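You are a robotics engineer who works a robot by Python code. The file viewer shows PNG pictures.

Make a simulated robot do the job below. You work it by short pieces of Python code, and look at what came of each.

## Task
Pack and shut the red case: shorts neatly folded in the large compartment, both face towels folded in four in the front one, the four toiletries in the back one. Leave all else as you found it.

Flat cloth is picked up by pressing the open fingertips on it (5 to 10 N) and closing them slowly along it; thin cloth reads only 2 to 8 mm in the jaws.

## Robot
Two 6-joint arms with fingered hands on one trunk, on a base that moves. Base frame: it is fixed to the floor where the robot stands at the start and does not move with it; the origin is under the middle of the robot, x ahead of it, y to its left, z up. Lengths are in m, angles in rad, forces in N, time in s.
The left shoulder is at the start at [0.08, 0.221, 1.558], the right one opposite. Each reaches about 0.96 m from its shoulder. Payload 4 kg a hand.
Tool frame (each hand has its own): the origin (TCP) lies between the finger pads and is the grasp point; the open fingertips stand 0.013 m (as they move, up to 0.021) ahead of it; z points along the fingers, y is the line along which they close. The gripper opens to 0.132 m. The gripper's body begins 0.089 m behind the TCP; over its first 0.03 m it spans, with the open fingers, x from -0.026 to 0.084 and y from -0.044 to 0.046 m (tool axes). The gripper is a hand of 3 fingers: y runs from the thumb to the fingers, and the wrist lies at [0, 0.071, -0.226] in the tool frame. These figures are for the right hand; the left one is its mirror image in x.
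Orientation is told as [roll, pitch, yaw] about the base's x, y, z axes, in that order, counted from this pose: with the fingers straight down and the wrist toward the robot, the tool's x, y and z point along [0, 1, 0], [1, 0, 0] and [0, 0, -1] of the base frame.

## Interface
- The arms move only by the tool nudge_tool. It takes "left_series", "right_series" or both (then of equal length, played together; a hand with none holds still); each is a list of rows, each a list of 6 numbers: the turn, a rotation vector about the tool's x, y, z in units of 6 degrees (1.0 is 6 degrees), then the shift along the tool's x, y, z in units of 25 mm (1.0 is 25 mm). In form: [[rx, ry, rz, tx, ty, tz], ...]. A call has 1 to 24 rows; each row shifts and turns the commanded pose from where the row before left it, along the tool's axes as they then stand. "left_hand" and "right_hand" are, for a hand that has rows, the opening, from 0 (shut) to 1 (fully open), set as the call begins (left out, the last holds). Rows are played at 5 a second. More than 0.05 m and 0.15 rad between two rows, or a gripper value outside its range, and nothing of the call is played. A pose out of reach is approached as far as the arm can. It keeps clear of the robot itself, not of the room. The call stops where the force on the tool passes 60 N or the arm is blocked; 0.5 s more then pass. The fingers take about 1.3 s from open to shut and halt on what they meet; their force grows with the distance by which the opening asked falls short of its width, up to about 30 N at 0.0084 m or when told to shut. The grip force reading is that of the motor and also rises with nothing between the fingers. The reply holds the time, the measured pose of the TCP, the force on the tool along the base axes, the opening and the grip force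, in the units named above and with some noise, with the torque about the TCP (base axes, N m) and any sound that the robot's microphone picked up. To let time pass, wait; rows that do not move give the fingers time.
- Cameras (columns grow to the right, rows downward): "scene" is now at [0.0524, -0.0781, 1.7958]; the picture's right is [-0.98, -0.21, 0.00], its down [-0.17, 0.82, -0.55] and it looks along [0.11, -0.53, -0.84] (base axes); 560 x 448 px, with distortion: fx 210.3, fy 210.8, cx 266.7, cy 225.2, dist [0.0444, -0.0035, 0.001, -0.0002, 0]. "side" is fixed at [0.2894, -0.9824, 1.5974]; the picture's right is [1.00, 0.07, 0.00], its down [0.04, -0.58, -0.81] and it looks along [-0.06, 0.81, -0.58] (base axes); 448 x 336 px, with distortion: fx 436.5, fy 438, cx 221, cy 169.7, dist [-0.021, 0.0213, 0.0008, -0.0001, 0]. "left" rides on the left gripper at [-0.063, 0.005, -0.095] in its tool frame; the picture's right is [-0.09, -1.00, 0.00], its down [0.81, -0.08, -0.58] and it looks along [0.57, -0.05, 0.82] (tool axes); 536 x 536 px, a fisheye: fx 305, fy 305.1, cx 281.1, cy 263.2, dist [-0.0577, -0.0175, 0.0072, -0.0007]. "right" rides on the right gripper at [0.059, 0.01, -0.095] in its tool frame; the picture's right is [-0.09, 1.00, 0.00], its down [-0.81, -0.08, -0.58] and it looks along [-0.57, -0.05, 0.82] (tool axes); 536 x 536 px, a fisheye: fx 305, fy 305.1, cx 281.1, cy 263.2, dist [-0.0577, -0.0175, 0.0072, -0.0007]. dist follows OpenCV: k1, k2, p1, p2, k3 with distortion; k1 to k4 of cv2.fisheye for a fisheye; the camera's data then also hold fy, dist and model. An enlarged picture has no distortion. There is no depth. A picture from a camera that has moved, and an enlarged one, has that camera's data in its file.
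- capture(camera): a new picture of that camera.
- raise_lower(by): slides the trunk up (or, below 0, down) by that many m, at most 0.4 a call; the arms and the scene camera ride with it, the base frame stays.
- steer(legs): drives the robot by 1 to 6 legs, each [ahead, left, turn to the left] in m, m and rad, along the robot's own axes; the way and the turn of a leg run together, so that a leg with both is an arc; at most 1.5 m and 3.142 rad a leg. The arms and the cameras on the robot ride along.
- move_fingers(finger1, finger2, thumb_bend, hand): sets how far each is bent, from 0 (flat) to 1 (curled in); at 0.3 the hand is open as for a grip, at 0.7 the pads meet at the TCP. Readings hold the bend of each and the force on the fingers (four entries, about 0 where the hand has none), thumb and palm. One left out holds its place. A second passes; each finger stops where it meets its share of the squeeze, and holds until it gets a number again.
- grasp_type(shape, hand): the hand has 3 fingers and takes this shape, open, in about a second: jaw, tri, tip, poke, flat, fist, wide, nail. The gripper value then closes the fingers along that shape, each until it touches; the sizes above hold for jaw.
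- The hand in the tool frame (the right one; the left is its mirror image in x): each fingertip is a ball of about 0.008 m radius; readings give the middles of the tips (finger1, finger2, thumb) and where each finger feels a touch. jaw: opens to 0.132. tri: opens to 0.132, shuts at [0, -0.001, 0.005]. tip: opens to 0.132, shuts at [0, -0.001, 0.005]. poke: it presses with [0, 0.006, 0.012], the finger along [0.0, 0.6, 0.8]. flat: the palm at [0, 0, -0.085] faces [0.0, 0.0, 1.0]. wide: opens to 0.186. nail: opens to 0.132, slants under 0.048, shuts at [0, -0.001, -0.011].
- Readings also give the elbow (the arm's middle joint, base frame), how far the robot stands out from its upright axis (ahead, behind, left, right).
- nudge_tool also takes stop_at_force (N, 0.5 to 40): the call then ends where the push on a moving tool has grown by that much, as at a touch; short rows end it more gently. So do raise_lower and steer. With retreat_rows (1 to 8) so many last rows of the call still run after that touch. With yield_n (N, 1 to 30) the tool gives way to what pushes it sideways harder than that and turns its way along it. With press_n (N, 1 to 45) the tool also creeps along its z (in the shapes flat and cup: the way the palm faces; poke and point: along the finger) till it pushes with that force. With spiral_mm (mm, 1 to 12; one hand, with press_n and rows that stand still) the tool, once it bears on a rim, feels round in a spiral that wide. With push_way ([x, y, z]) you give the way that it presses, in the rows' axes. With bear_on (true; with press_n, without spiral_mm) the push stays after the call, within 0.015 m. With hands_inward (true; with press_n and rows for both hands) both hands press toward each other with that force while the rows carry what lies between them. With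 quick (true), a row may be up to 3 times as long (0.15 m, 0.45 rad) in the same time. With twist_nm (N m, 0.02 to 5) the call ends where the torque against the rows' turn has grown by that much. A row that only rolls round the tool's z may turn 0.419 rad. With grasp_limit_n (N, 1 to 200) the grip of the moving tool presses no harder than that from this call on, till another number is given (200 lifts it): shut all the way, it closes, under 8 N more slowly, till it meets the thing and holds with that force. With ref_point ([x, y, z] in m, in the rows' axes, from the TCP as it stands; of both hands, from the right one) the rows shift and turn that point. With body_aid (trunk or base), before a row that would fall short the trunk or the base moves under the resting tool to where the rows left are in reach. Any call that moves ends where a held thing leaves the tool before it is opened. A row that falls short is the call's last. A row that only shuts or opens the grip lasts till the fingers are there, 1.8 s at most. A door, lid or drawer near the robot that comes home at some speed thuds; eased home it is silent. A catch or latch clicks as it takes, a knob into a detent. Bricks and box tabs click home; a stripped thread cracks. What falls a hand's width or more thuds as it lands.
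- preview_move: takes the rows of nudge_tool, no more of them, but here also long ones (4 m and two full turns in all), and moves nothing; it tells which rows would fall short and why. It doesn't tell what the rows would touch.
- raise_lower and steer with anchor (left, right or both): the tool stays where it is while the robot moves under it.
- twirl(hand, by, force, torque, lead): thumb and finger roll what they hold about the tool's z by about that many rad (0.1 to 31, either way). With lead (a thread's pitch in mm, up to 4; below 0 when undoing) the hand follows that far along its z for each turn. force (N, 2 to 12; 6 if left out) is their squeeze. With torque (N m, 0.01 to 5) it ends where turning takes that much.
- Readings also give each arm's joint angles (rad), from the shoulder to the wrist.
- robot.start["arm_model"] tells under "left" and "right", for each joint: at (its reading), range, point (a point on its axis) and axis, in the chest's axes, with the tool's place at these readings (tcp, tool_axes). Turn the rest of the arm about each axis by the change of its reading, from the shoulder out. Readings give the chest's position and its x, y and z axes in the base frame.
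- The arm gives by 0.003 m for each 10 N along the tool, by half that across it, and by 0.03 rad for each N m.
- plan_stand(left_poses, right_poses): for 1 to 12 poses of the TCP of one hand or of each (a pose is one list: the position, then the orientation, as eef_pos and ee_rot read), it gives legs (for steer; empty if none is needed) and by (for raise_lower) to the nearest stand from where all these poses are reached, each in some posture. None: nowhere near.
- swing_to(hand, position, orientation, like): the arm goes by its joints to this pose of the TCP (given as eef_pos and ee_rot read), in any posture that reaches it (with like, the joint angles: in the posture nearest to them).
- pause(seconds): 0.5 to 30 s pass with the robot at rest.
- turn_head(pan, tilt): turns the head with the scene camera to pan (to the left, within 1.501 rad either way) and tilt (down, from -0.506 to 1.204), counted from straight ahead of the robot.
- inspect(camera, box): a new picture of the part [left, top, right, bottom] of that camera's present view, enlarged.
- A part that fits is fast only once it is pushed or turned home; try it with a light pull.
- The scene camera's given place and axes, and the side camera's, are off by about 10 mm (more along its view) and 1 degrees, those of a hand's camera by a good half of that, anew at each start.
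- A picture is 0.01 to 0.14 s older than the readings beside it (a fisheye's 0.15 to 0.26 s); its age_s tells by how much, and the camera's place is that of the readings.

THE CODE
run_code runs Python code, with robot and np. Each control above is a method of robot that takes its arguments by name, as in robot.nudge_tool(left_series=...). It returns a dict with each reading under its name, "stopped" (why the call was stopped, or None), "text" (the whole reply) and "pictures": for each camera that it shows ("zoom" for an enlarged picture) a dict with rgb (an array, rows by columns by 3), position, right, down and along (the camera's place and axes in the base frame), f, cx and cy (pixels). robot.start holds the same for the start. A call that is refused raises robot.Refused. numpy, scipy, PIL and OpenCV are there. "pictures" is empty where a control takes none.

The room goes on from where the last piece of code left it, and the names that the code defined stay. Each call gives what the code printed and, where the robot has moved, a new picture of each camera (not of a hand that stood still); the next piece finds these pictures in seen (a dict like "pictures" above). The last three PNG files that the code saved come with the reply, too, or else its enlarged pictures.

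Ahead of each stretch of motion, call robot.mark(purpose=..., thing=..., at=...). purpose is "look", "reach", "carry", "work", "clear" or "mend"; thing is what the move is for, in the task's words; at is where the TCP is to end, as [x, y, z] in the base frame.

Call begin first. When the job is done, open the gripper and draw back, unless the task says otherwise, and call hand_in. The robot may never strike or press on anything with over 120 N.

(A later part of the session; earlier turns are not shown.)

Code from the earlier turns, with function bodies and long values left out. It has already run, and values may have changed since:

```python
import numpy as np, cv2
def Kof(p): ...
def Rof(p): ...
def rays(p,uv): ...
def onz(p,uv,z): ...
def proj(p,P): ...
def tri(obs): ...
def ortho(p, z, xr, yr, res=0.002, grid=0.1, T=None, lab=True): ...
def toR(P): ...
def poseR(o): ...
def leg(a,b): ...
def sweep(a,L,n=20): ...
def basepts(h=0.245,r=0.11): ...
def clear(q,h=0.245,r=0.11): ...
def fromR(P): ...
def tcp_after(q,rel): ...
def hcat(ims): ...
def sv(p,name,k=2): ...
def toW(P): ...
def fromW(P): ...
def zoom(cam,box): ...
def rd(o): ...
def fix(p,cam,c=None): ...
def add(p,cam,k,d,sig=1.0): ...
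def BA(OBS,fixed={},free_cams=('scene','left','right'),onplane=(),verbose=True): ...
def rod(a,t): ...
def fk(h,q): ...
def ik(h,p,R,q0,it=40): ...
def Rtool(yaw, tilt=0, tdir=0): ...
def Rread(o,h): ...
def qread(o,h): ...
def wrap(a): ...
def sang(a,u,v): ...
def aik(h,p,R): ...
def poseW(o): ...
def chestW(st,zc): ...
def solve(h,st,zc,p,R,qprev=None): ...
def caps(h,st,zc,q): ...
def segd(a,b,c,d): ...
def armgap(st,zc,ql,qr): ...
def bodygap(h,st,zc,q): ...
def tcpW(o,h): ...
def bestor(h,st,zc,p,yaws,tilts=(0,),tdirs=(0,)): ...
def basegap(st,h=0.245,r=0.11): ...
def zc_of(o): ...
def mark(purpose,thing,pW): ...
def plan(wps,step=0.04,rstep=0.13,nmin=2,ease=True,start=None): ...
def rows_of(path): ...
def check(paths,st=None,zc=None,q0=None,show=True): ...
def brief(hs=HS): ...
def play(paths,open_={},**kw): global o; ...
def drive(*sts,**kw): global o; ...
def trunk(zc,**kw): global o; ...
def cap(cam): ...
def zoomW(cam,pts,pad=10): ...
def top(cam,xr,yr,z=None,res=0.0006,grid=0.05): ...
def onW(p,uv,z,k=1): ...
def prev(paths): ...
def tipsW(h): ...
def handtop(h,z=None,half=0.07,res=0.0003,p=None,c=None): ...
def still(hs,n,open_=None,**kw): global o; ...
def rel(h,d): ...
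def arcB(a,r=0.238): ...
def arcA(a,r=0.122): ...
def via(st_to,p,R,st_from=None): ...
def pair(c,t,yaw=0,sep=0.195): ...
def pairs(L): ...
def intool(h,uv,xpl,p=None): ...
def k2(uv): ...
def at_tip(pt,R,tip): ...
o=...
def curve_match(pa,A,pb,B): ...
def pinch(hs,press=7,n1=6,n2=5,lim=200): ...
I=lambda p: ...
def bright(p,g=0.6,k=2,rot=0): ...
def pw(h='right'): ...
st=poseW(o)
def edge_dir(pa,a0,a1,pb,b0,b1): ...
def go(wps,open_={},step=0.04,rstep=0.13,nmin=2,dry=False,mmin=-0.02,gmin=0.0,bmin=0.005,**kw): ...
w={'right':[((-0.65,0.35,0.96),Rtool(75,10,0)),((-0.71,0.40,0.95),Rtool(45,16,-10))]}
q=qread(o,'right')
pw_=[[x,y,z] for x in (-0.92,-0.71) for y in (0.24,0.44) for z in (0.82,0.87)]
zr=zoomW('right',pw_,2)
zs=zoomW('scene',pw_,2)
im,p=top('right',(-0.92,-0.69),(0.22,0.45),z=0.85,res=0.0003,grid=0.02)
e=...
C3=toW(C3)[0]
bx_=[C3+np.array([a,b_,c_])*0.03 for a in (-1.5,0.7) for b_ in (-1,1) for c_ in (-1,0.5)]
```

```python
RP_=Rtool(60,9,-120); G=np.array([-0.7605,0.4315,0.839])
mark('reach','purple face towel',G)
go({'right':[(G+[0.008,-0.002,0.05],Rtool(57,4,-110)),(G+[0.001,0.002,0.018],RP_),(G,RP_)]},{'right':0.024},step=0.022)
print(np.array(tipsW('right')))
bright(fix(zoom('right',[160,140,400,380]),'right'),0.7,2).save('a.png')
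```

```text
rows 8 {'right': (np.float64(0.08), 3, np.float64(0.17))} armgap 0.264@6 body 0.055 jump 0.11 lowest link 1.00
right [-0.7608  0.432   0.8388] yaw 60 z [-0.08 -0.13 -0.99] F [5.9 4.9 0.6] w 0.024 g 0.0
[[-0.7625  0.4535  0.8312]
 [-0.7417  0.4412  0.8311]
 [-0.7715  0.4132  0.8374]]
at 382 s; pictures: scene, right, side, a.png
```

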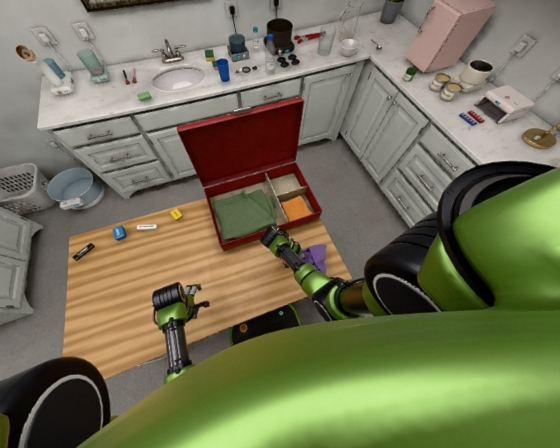

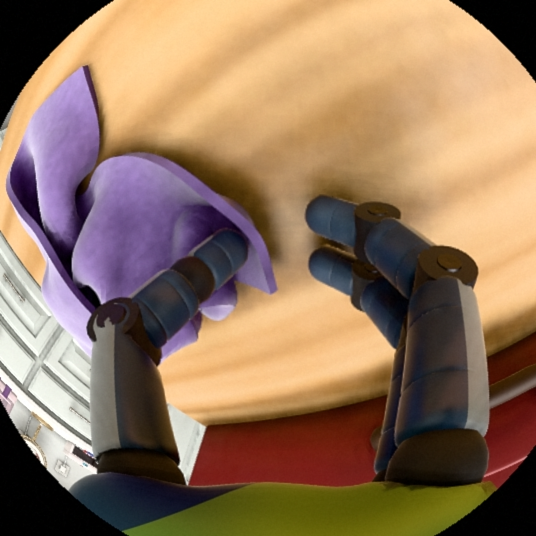

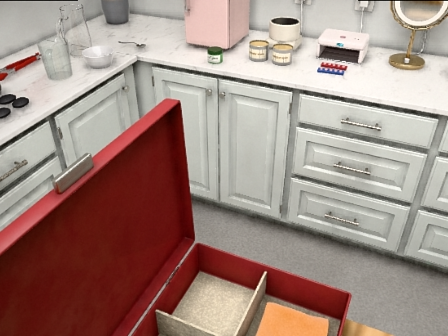

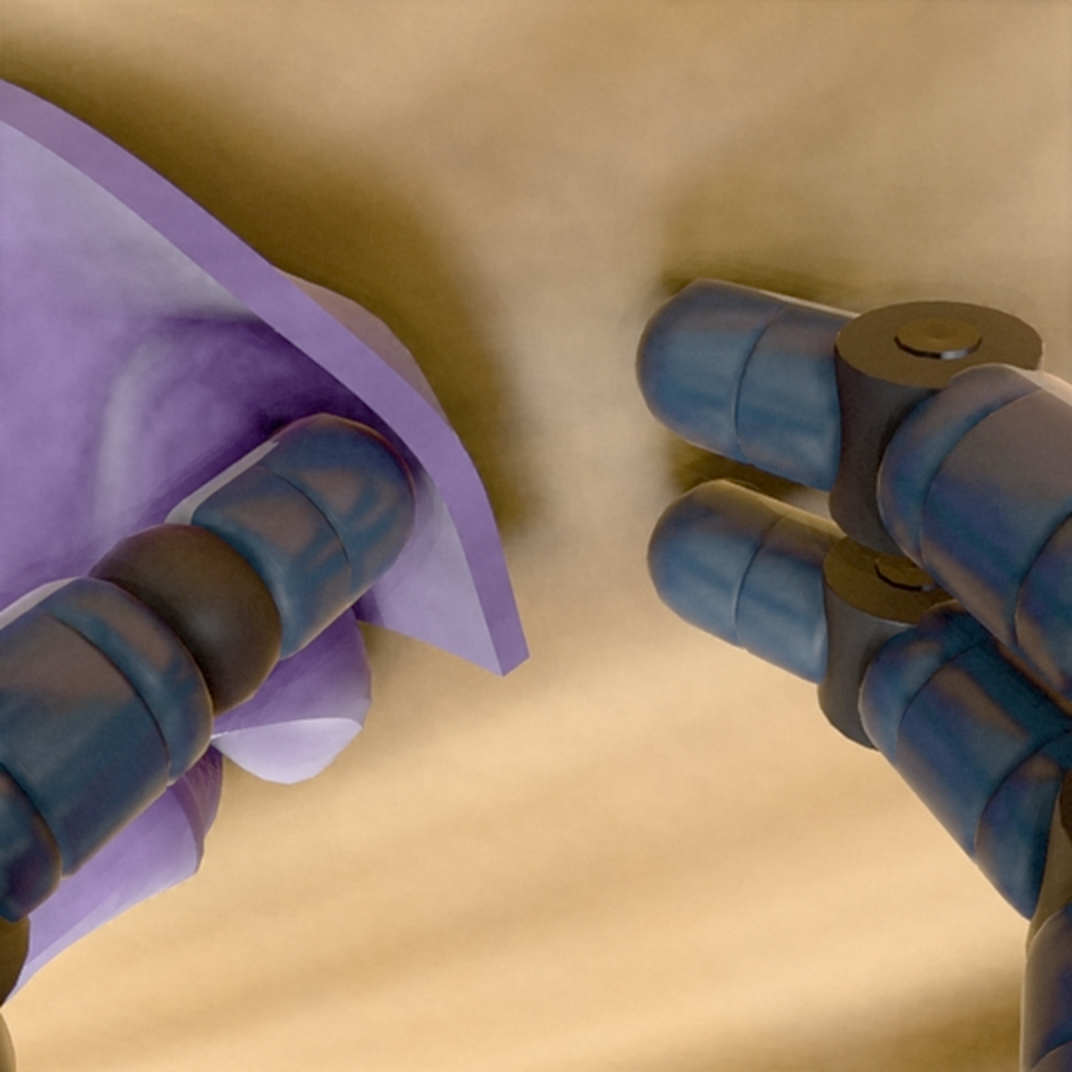

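```python
p,R=tcpW(o,'right')
go({'right':[(p+[-0.004,-0.007,-0.002],RP_)]},{'right':0.0},step=0.003,grasp_limit_n=16)
still(['right'],1,0.0,grasp_limit_n=16); brief(['right'])
mark('work','purple face towel',[-0.715,0.57,1.17])
go({'right':[(p+[0.0,-0.005,0.05],Rtool(55,5,0))]},step=0.025)
bright(cap('right'),0.8,2).save('a.png')
```

```text
rows 5 {'right': (np.float64(0.17), 0, np.float64(0.19))} armgap 0.264@0 body 0.055 jump 0.01 lowest link 1.00
right [-0.765   0.4247  0.8367] yaw 60 z [-0.08 -0.13 -0.99] F [6.3 5.2 0.7] w 0.0 g 16.0
right [-0.765   0.4246  0.8367] yaw 60 z [-0.08 -0.13 -0.99] F [6.6 5.2 0.7] w 0.0 g 16.6
rows 4 {'right': (np.float64(0.19), 1, np.float64(0.19))} armgap 0.272@0 body 0.056 jump 0.13 lowest link 1.01
right [-0.7604  0.4274  0.8889] yaw 55 z [ 0.09 -0.   -1.  ] F [6.  4.8 0.1] w 0.0 g 16.1
at 385 s; pictures: scene, right, side, a.png
```

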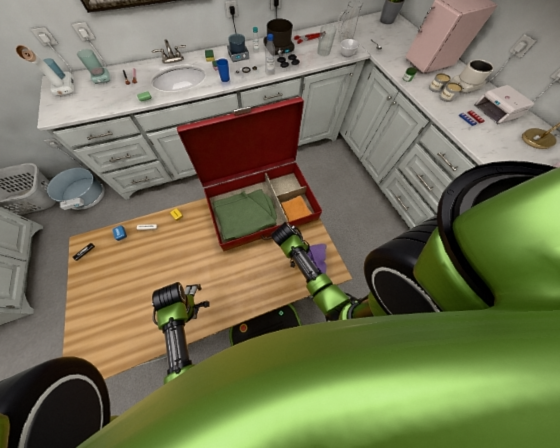

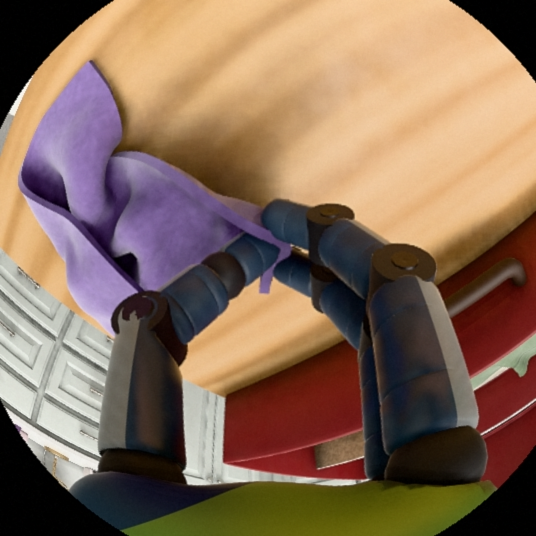

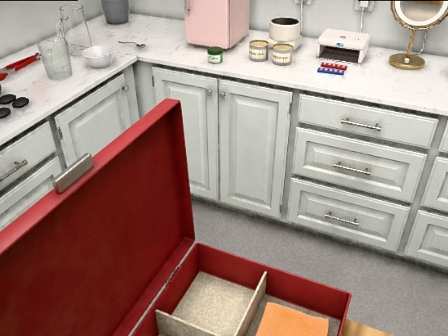

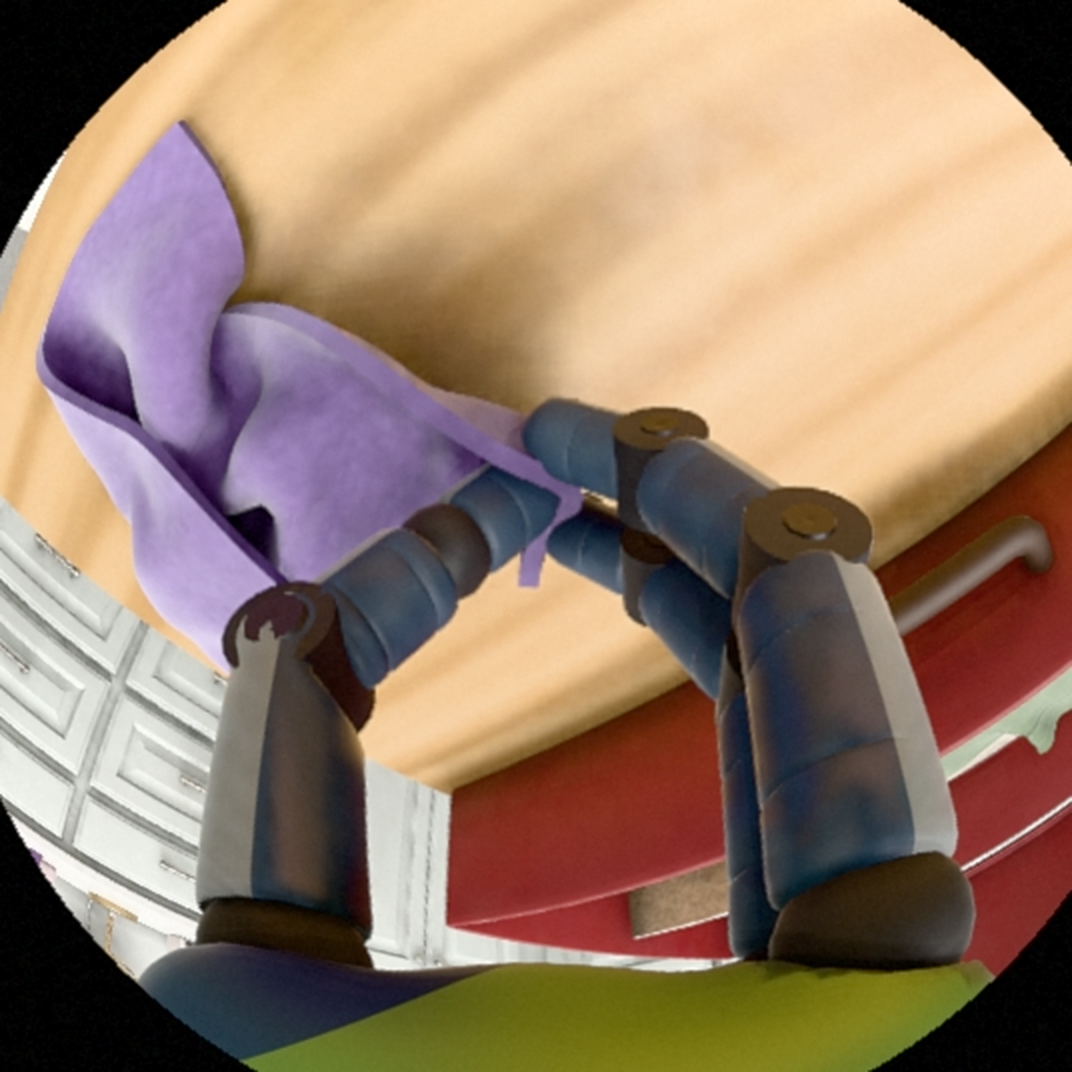

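```python
w={'right':[((-0.745,0.46,0.98),Rtool(38,25,10)),((-0.725,0.52,1.09),Rtool(18,46,10)),((-0.715,0.575,1.17),Rtool(5,60,10))],
   'left':[((-0.775,0.85,0.935),Rtool(-3,30,-28)),((-0.76,0.81,0.95),Rtool(12,39,-42)),((-0.755,0.78,0.96),Rtool(25,46,-52))]}
go(w,step=0.035)
tw=[[x,y,z] for x in (-0.83,-0.60) for y in (0.47,0.69) for z in (0.83,1.17)]
sv(zoomW('scene',tw,4),'b.png',1.5); sv(cap('left'),'a.png',2)
```

```text
rows 12 {'right': (np.float64(0.07), 11, np.float64(0.07)), 'left': (np.float64(0.14), 11, np.float64(0.14))} armgap 0.198@11 body 0.011 jump 0.15 lowest link 1.08
right [-0.7158  0.5744  1.1704] yaw 0 z [ 0.85  0.15 -0.5 ] F [ 3.2  3.5 -0.1] w 0.0 g 15.7
left [-0.7552  0.7798  0.9601] yaw 29 z [ 0.44 -0.57 -0.69] F [-1.   3.   2.7] w 0.0525 g 0.0
at 389 s; pictures: scene, right, left, side, b.png, a.png
```

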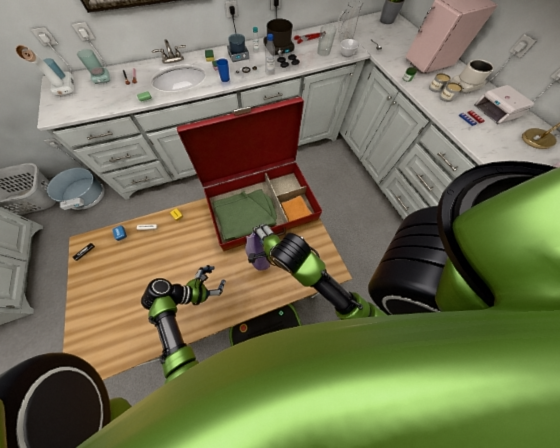

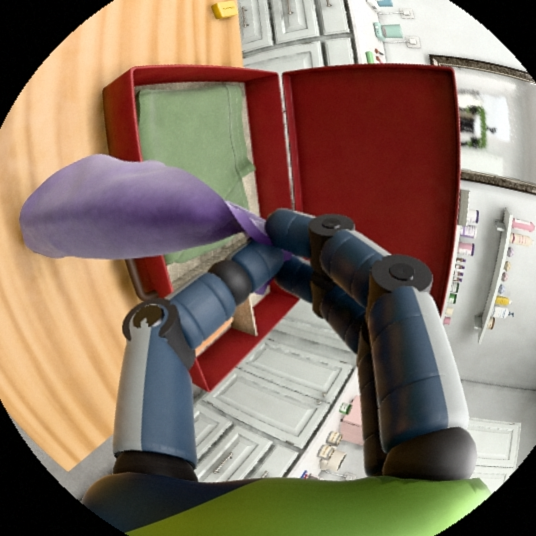

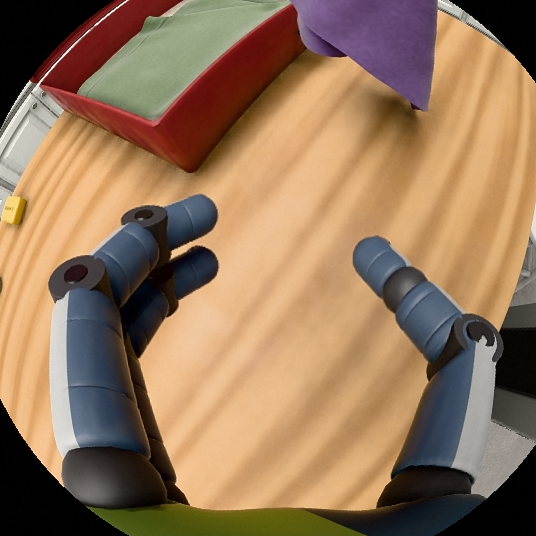

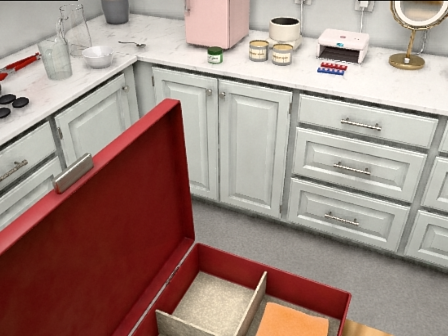

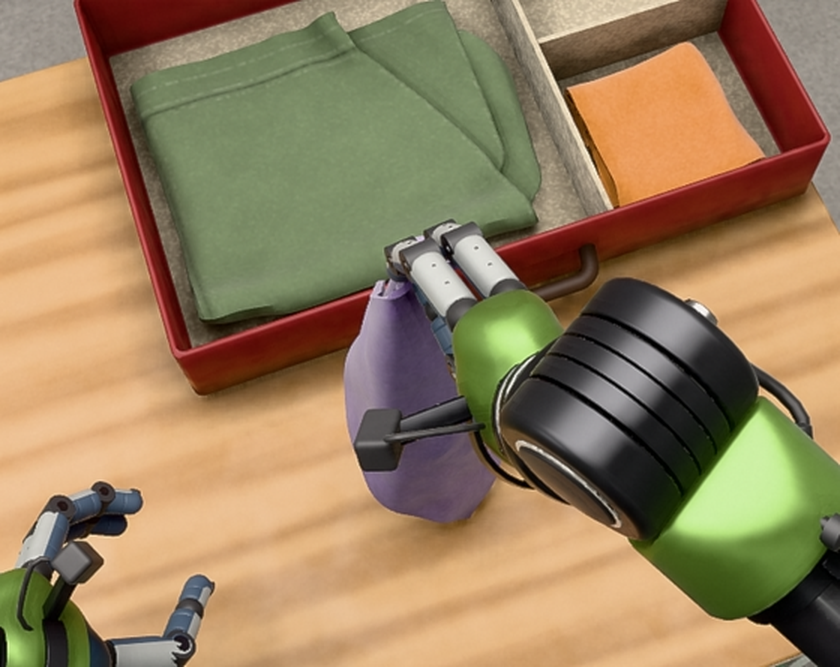

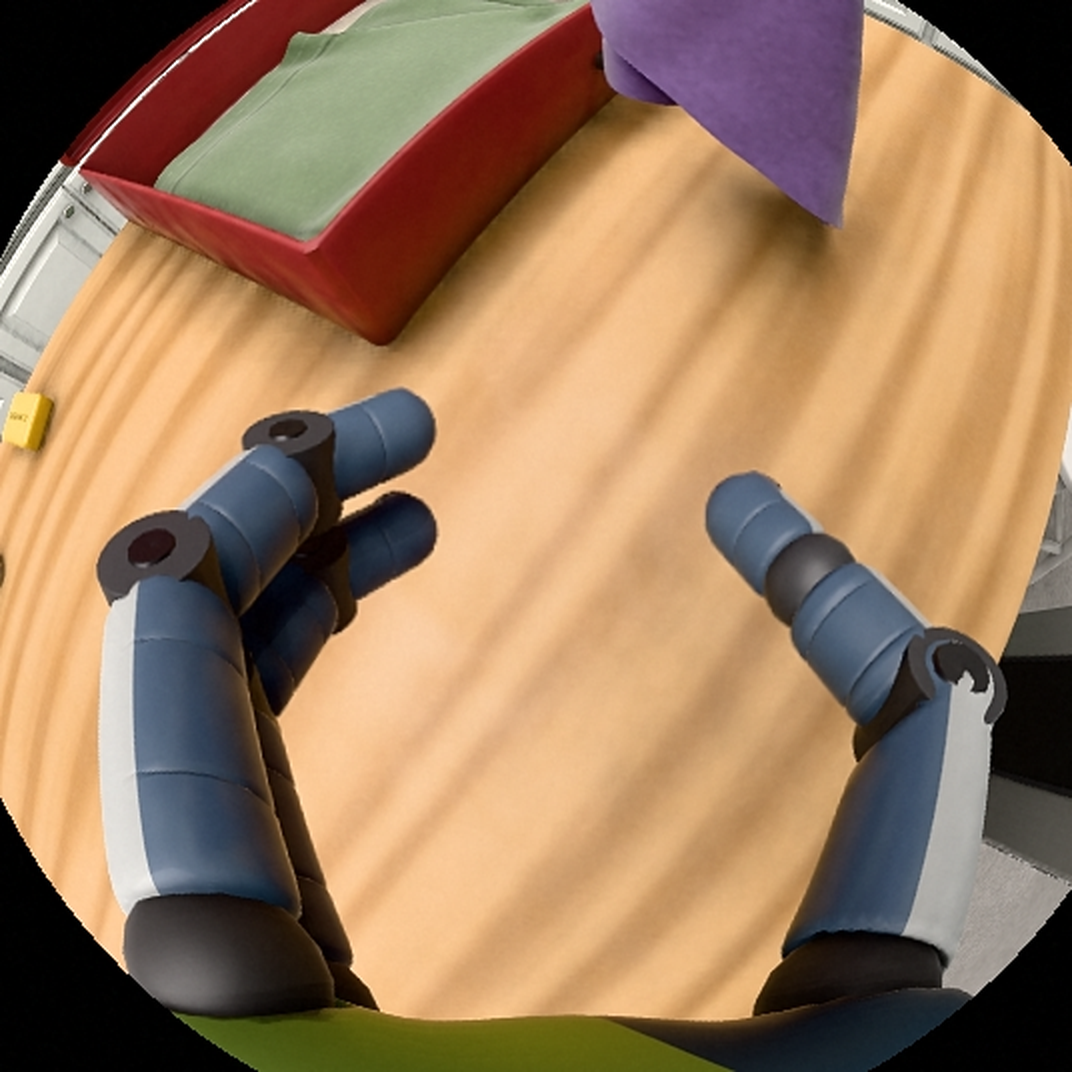

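```python
zr=fix(zoom('right',[10,130,290,310]),'right'); bright(zr,0.7,2).save('a.png')
zl=fix(zoom('left',[280,0,450,130]),'left'); bright(zl,0.6,2).save('b.png')
zs=zoomW('scene',[[x,y,z] for x in (-0.78,-0.64) for y in (0.52,0.64) for z in (0.85,1.17)],2); bright(zs,0.8,2).save('c.png')
print(toW(zr['position']),toW(zl['position']))
```

```text
[[-0.8047  0.6283  1.2294]] [[-0.7736  0.7947  1.069 ]]
at 394 s; pictures: a.png, b.png, c.png
```

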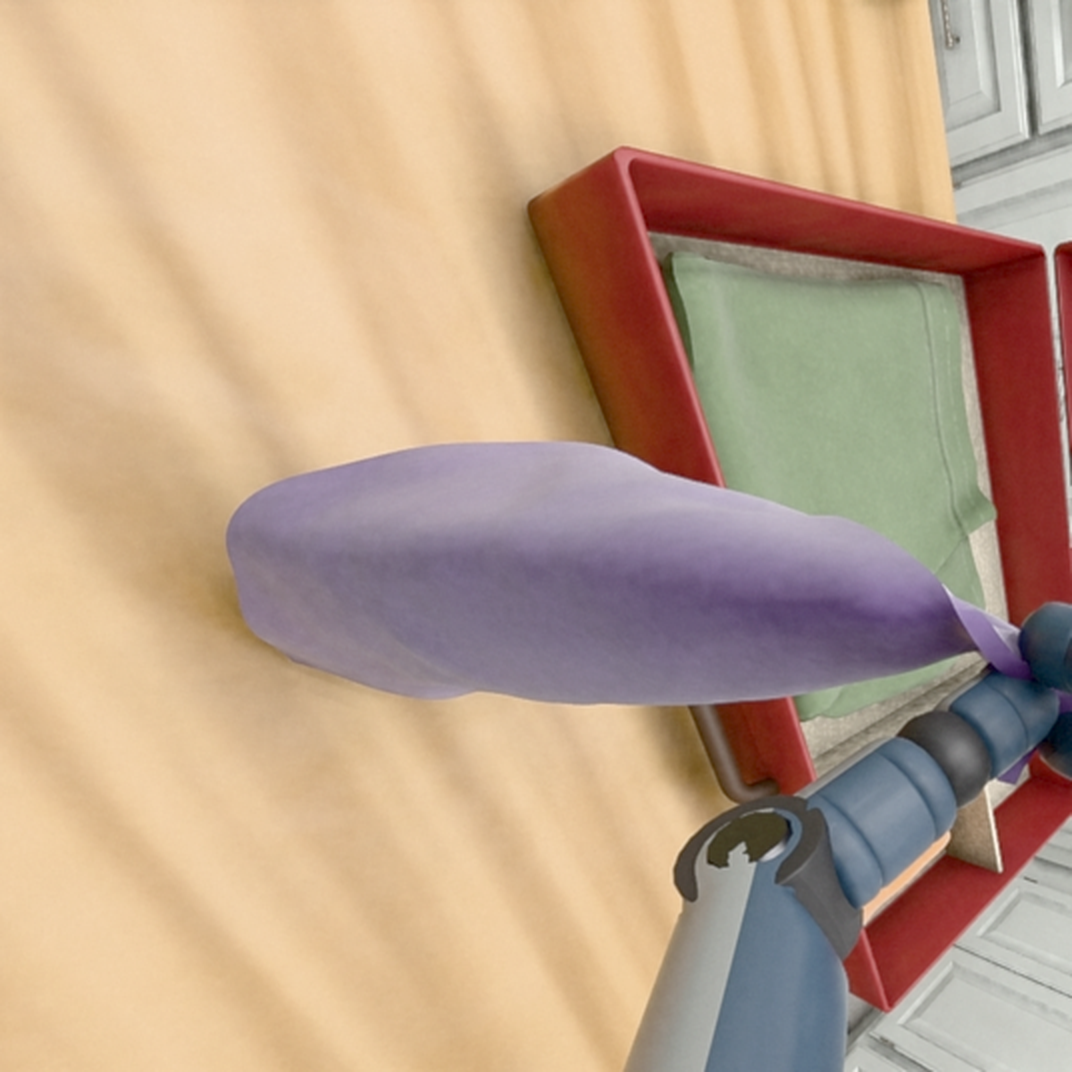

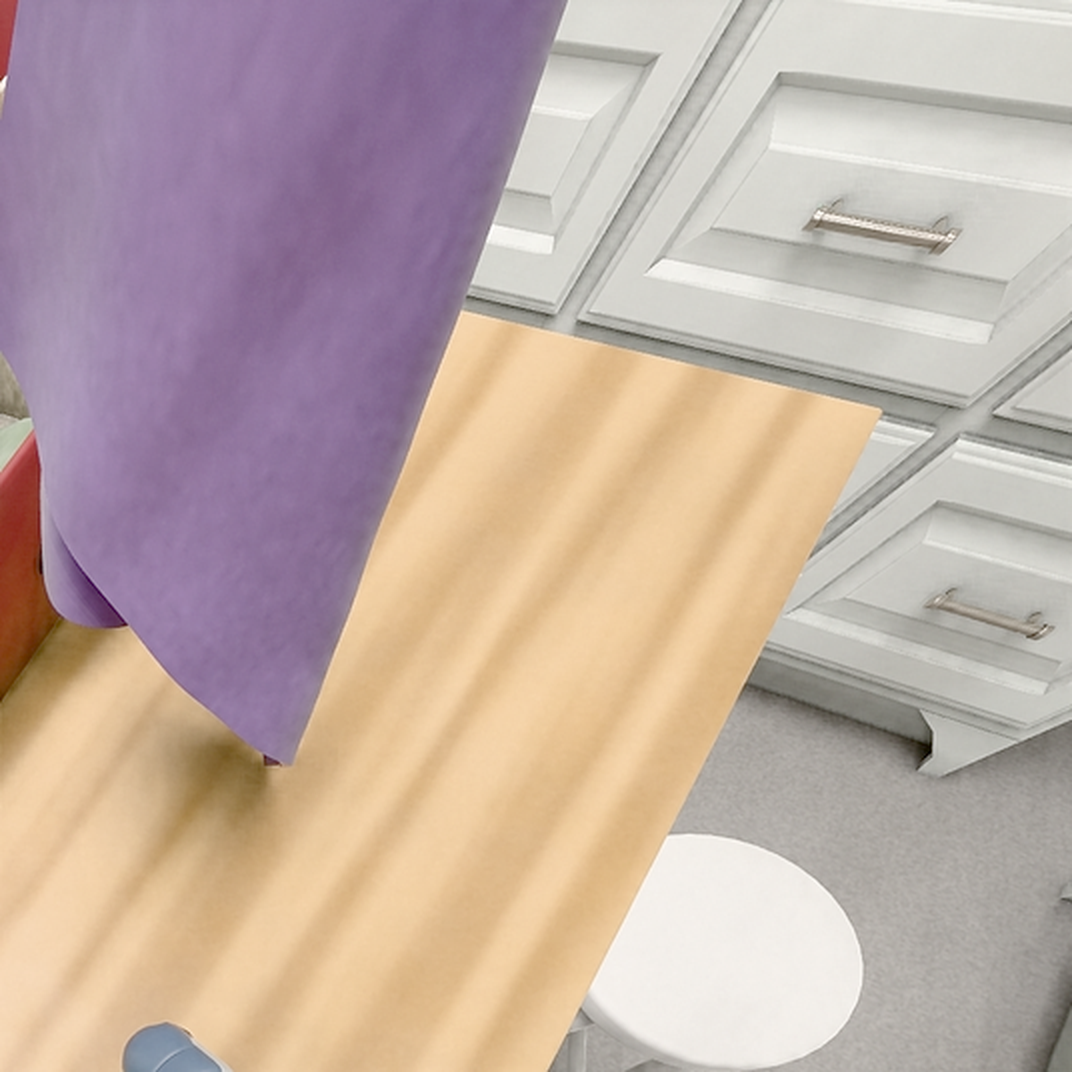

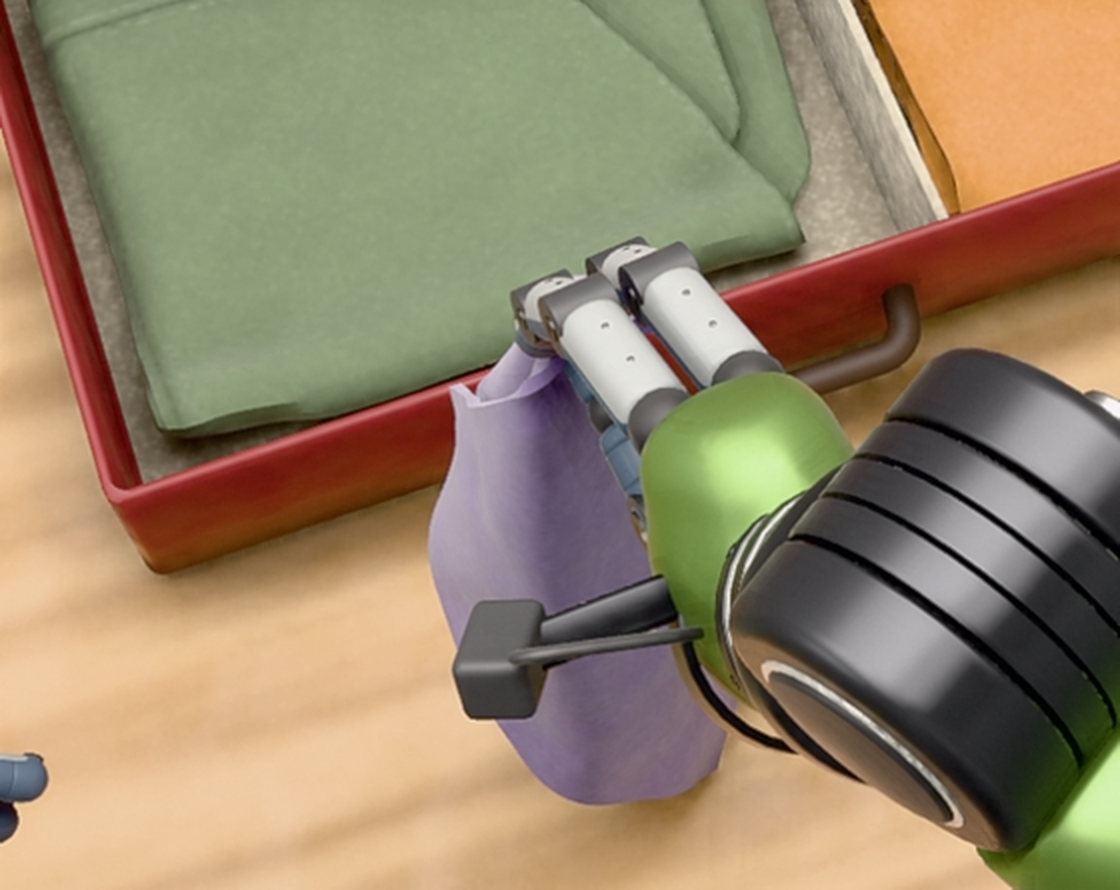

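```python
q=qread(o,'right'); ql=qread(o,'left')
for p in [(-0.75,0.60,1.17),(-0.78,0.62,1.17),(-0.72,0.62,1.17)]:
    out=[]
    for yw,t,td in ((60,60,60),(80,60,80),(90,60,90),(100,60,70),(120,60,60),(130,55,75),(140,50,60),(110,50,80)):
        qq,m=solve('right',st,1.585,np.array(p),Rtool(yw,t,td),q); out.append('%.2f/%.3f'%(m,bodygap('right',st,1.585,qq)))
    print(p,out)
```

```text
(-0.75, 0.6, 1.17) ['0.09/0.042', '0.04/0.045', '-0.04/0.055', '0.09/0.040', '0.08/0.057', '0.09/0.041', '0.05/0.068', '0.10/0.050']
(-0.78, 0.62, 1.17) ['0.04/0.057', '0.09/0.042', '0.01/0.049', '0.05/0.055', '0.05/0.085', '0.04/0.057', '0.03/0.096', '0.05/0.061']
(-0.72, 0.62, 1.17) ['0.16/0.052', '0.05/0.056', '-0.02/0.057', '0.15/0.050', '0.13/0.064', '0.15/0.051', '0.11/0.071', '0.17/0.059']
at 394 s; pictures: none, as the robot has not moved
```

```python
mark('work','purple face towel',[-0.735,0.61,1.17])
go({'right':[((-0.722,0.595,1.17),Rtool(48,61,44)),((-0.735,0.61,1.17),Rtool(92,60,76))]},rstep=0.10)
tw=[[x,y,z] for x in (-0.83,-0.64) for y in (0.52,0.72) for z in (0.83,1.17)]
sv(zoomW('scene',tw,4),'b.png',1.5); sv(cap('left'),'a.png',2)
```

```text
rows 16 {'right': (np.float64(0.06), 2, np.float64(0.17))} armgap 0.176@15 body 0.041 jump 0.14 lowest link 1.16
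right [-0.735   0.61    1.1695] yaw 106 z [ 0.21  0.84 -0.5 ] F [ 6.9  5.9 -1.1] w 0.0 g 16.6
at 398 s; pictures: scene, right, side, b.png, a.png
```

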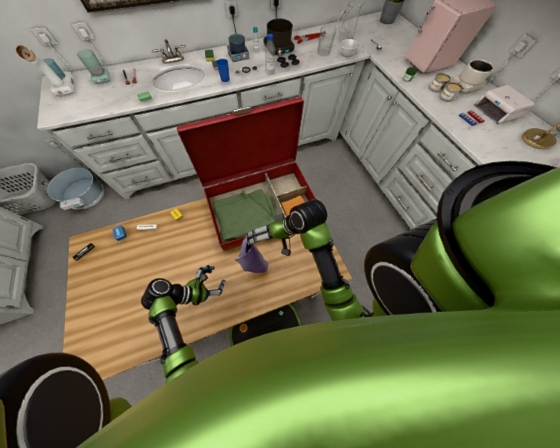

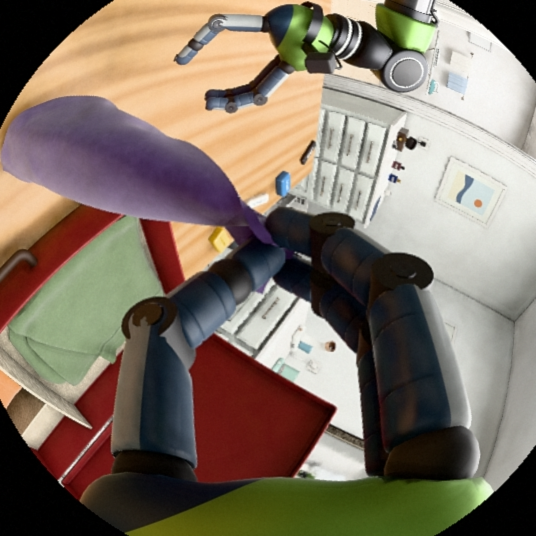

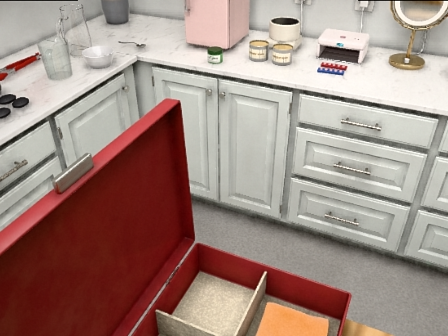

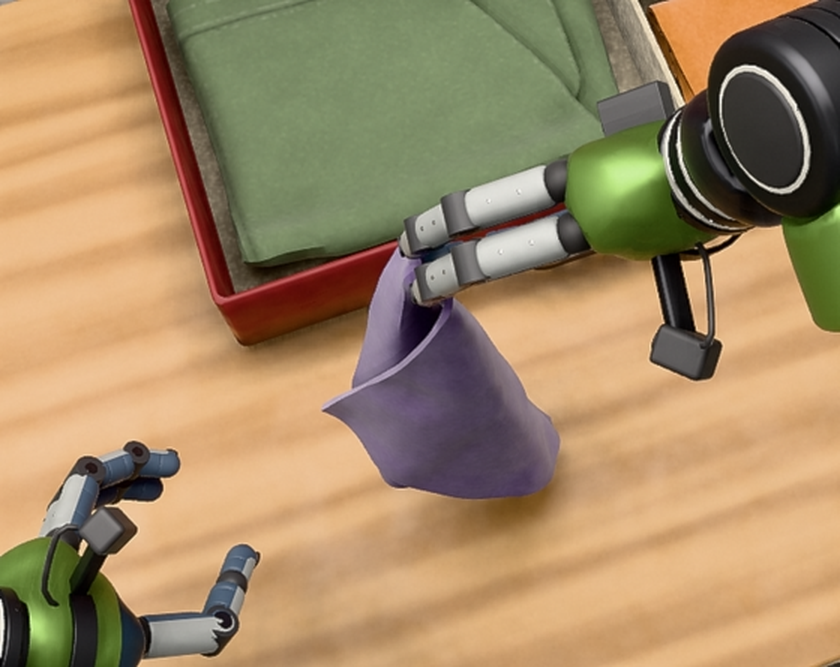

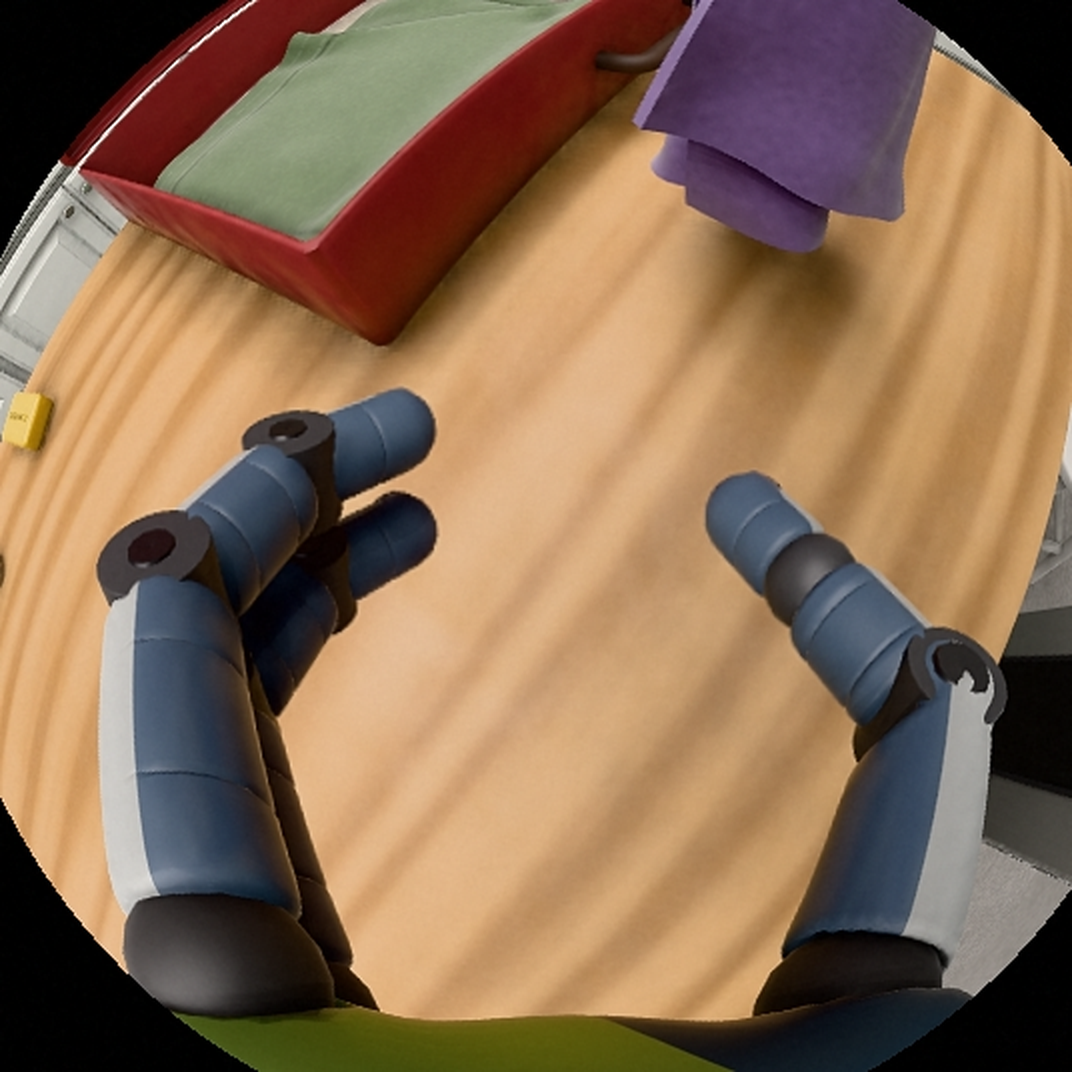

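```python
C3=np.array([-0.70,0.69,0.94]); bx_=[C3+np.array([a,b_,c_])*0.05 for a in (-1,1) for b_ in (-1,1) for c_ in (-1,1)]
zl=fix(zoom('left',[290,0,460,140]),'left'); zs=zoomW('scene',bx_,4)
hcat([bright(zl,0.7,1),bright(zs,0.8,1)]).save('a.png'); print(zl['rgb'].shape,zs['rgb'].shape)
```

```text
(536, 536, 3) (445, 560, 3)
at 398 s; pictures: a.png
```

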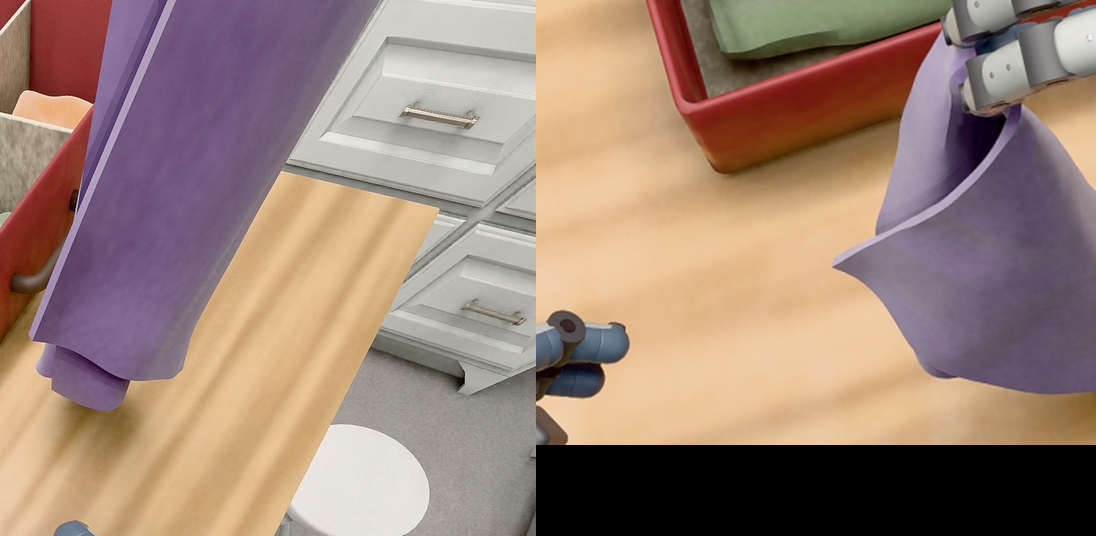

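```python
C3,e=tri([(zl,[32,339]),(zs,[297,265])]); C3=toW(C3)[0]; print(C3,e)
d1,a1=edge_dir(zl,[32,339],[62,260],zs,[297,265],[345,238]); d2,a2=edge_dir(zl,[33,340],[78,350],zs,[297,266],[340,296])
print(d1,a1,d2,a2,np.degrees(np.arccos(d1@d2)))
pr_=tcpW(o,'right')[0]; print('to clamp',(pr_-C3)/np.linalg.norm(pr_-C3),np.linalg.norm(pr_-C3))
K,e=tri([(zl,[135,380]),(zs,[395,370])]); print(toW(K),e)
```

```text
[-0.7206  0.6907  0.9667] [0.002052628084413968, 0.0020526280844140343]
[ 0.3514 -0.6883 -0.6346] 2.416544830313964 [-0.7111 -0.5837 -0.3921] 44.349382293375164 66.37957952534596
to clamp [-0.0658 -0.369   0.9271] 0.21873396767479836
[[-0.7702  0.6656  0.9432]] [0.0013078145649698197, 0.001307814564969815]
at 398 s; pictures: none, as the robot has not moved
```

```python
d1=np.array([-0.1,-0.40,0.91]); d2=np.array([-0.75,-0.53,-0.39]); n=np.cross(d1,d2); n/=np.linalg.norm(n)
GC=C3+0.017*d1+0.018*d2; print(GC,n); ql=qread(o,'left'); qr=qread(o,'right'); res=[]
for yw in range(-90,31,10):
  for t in range(20,75,5):
    for td in range(-150,-50,10):
        R=Rtool(yw,t,td); an=np.degrees(np.arccos(abs(R[:,1]@n))); ab=np.degrees(np.arccos(R[:,2]@d2/np.linalg.norm(d2)))
        if an>30 or ab>60: continue
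        qq,m=solve('left',st,1.585,GC,R,ql); res.append((round(float(m),2),yw,t,td,round(an),round(ab),round(float(bodygap('left',st,1.585,qq)),2),round(float(armgap(st,1.585,qq,qr)),2)))
res=[r for r in res if r[0]>0.04]; res.sort(key=lambda r:0.6*r[5]+r[4])
for r in res[:14]: print(r)
```

```text
[-0.7358  0.6743  0.9752] [ 0.6418 -0.7255 -0.2484]
at 398 s; pictures: none, as the robot has not moved
```

```python
res=[]
for yw in range(-90,31,10):
  for t in range(0,75,10):
    for td in range(-150,-20,10):
        R=Rtool(yw,t,td); an=np.degrees(np.arccos(abs(R[:,1]@n))); ab=np.degrees(np.arccos(R[:,2]@d2/np.linalg.norm(d2)))
        if an>40 or ab>80: continue
        qq,m=solve('left',st,1.585,GC,R,ql); res.append((round(float(m),2),yw,t,td,round(an),round(ab),round(float(bodygap('left',st,1.585,qq)),2),round(float(armgap(st,1.585,qq,qr)),2)))
res=[r for r in res if r[0]>0.03]; res.sort(key=lambda r:0.6*r[5]+r[4])
for r in res[:10]: print(r)
for p in [(-0.735,0.61,1.17),(-0.74,0.66,1.16),(-0.74,0.70,1.16),(-0.76,0.72,1.15)]:
    out=[]
    for yw,t,td in ((110,58,90),(120,58,95),(125,55,100),(130,58,105),(140,55,90),(150,50,80),(130,48,100)):
        qq,m=solve('right',st,1.585,np.array(p),Rtool(yw,t,td),qr); out.append('%.2f/%.3f'%(m,bodygap('right',st,1.585,qq)))
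    print(p,out)
```

```text
(0.06, -70, 20, -50, 40, 70, 0.06, 0.01)
(0.04, -70, 20, -30, 37, 76, 0.06, -0.01)
(0.06, -70, 20, -40, 39, 73, 0.06, -0.0)
(-0.735, 0.61, 1.17) ['0.19/0.055', '0.22/0.055', '0.17/0.056', '0.15/0.056', '0.19/0.041', '0.12/0.045', '0.19/0.057']
(-0.74, 0.66, 1.16) ['0.26/0.059', '0.28/0.059', '0.25/0.059', '0.24/0.058', '0.22/0.060', '0.16/0.067', '0.25/0.059']
(-0.74, 0.7, 1.16) ['0.29/0.061', '0.31/0.061', '0.28/0.059', '0.28/0.058', '0.25/0.065', '0.20/0.073', '0.26/0.059']
(-0.76, 0.72, 1.15) ['0.29/0.065', '0.31/0.064', '0.33/0.062', '0.34/0.060', '0.25/0.070', '0.21/0.080', '0.30/0.061']
at 398 s; pictures: none, as the robot has not moved
```

```python
for p in [(-0.77,0.665,0.96),(-0.75,0.62,0.96),(-0.72,0.62,0.96),(-0.78,0.58,0.96),(-0.74,0.58,0.96)]:
    out=[]
    for yw,t,td in ((-15,55,-80),(-25,55,-85),(-20,45,-80),(-10,50,-70),(-30,60,-90),(0,50,-75)):
        qq,m=solve('left',st,1.585,np.array(p),Rtool(yw,t,td),ql); out.append('%.2f/%.3f'%(m,bodygap('left',st,1.585,qq)))
    print(p,out)
for p in [(-0.71,0.56,1.155),(-0.72,0.54,1.155),(-0.72,0.58,1.155)]:
    print(p,[round(float(solve('right',st,1.585,np.array(p),Rtool(yw,t,td),qr)[1]),2) for yw,t,td in ((128,58,108),(135,58,110),(130,55,100))])
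```

```text
(-0.77, 0.665, 0.96) ['0.15/0.059', '0.12/0.059', '0.12/0.061', '0.27/0.061', '0.08/0.058', '0.17/0.059']
(-0.75, 0.62, 0.96) ['0.23/0.059', '0.19/0.058', '0.18/0.059', '0.34/0.062', '0.16/0.057', '0.26/0.060']
(-0.72, 0.62, 0.96) ['0.22/0.057', '0.18/0.055', '0.16/0.055', '0.32/0.059', '0.15/0.053', '0.24/0.058']
(-0.78, 0.58, 0.96) ['0.34/0.062', '0.29/0.060', '0.27/0.061', '0.46/0.066', '0.25/0.058', '0.38/0.063']
(-0.74, 0.58, 0.96) ['0.31/0.057', '0.26/0.055', '0.24/0.055', '0.41/0.061', '0.23/0.053', '0.34/0.058']
(-0.71, 0.56, 1.155) [0.07, 0.11, 0.21]
(-0.72, 0.54, 1.155) [0.04, 0.08, 0.19]
(-0.72, 0.58, 1.155) [0.09, 0.13, 0.24]
at 398 s; pictures: none, as the robot has not moved
```

```python
w={'right':[((-0.728,0.595,1.163),Rtool(112,59,91)),((-0.72,0.585,1.158),Rtool(130,58,107))],
   'left':[((-0.755,0.765,0.96),Rtool(5,48,-64)),((-0.752,0.745,0.96),Rtool(-15,52,-78))]}
go(w,{'left':0.04},rstep=0.08)
C3=np.array([-0.752,0.66,0.955]); bx_=[C3+np.array([a,b_,c_])*0.05 for a in (-1,1) for b_ in (-1,1) for c_ in (-1,1)]
```

```text
rows 10 {'right': (np.float64(0.12), 9, np.float64(0.12)), 'left': (np.float64(0.0), 9, np.float64(0.0))} armgap 0.179@0 body 0.019 jump 0.09 lowest link 1.07
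right [-0.7194  0.5848  1.1581] yaw 146 z [-0.25  0.81 -0.53] F [ 7.4  6.4 -1.5] w 0.0 g 15.5
left [-0.7525  0.7452  0.9596] yaw -5 z [ 0.17 -0.77 -0.62] F [-1.1  0.9  3.5] w 0.0397 g 0.0
at 401 s; pictures: scene, right, left, side
```

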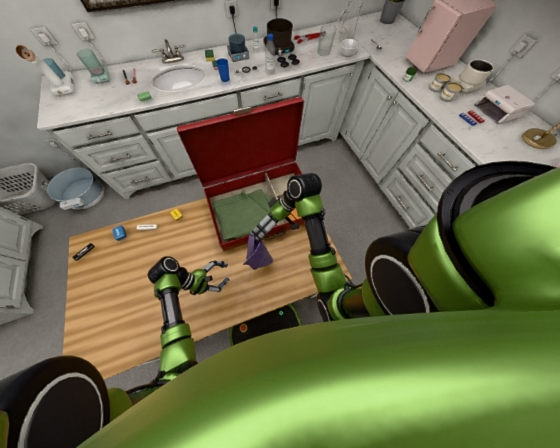

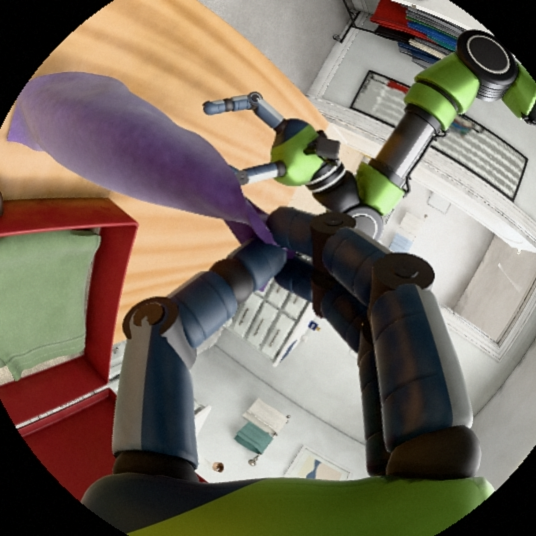

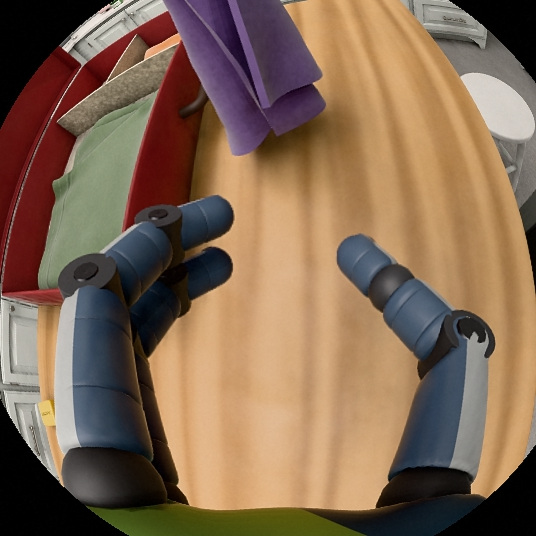

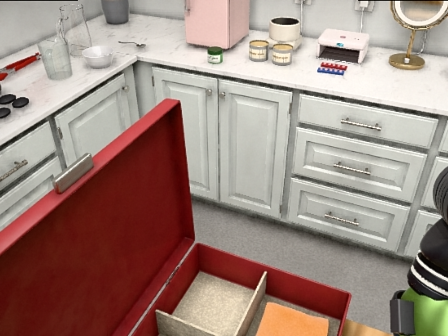

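```python
zl=zoomW('left',bx_,0); zs=zoomW('scene',bx_,4)
hcat([bright(zl,0.7,1),bright(zs,0.8,1)]).save('a.png'); print(zl['rgb'].shape,zs['rgb'].shape)
```

```text
(536, 536, 3) (445, 560, 3)
at 401 s; pictures: a.png
```

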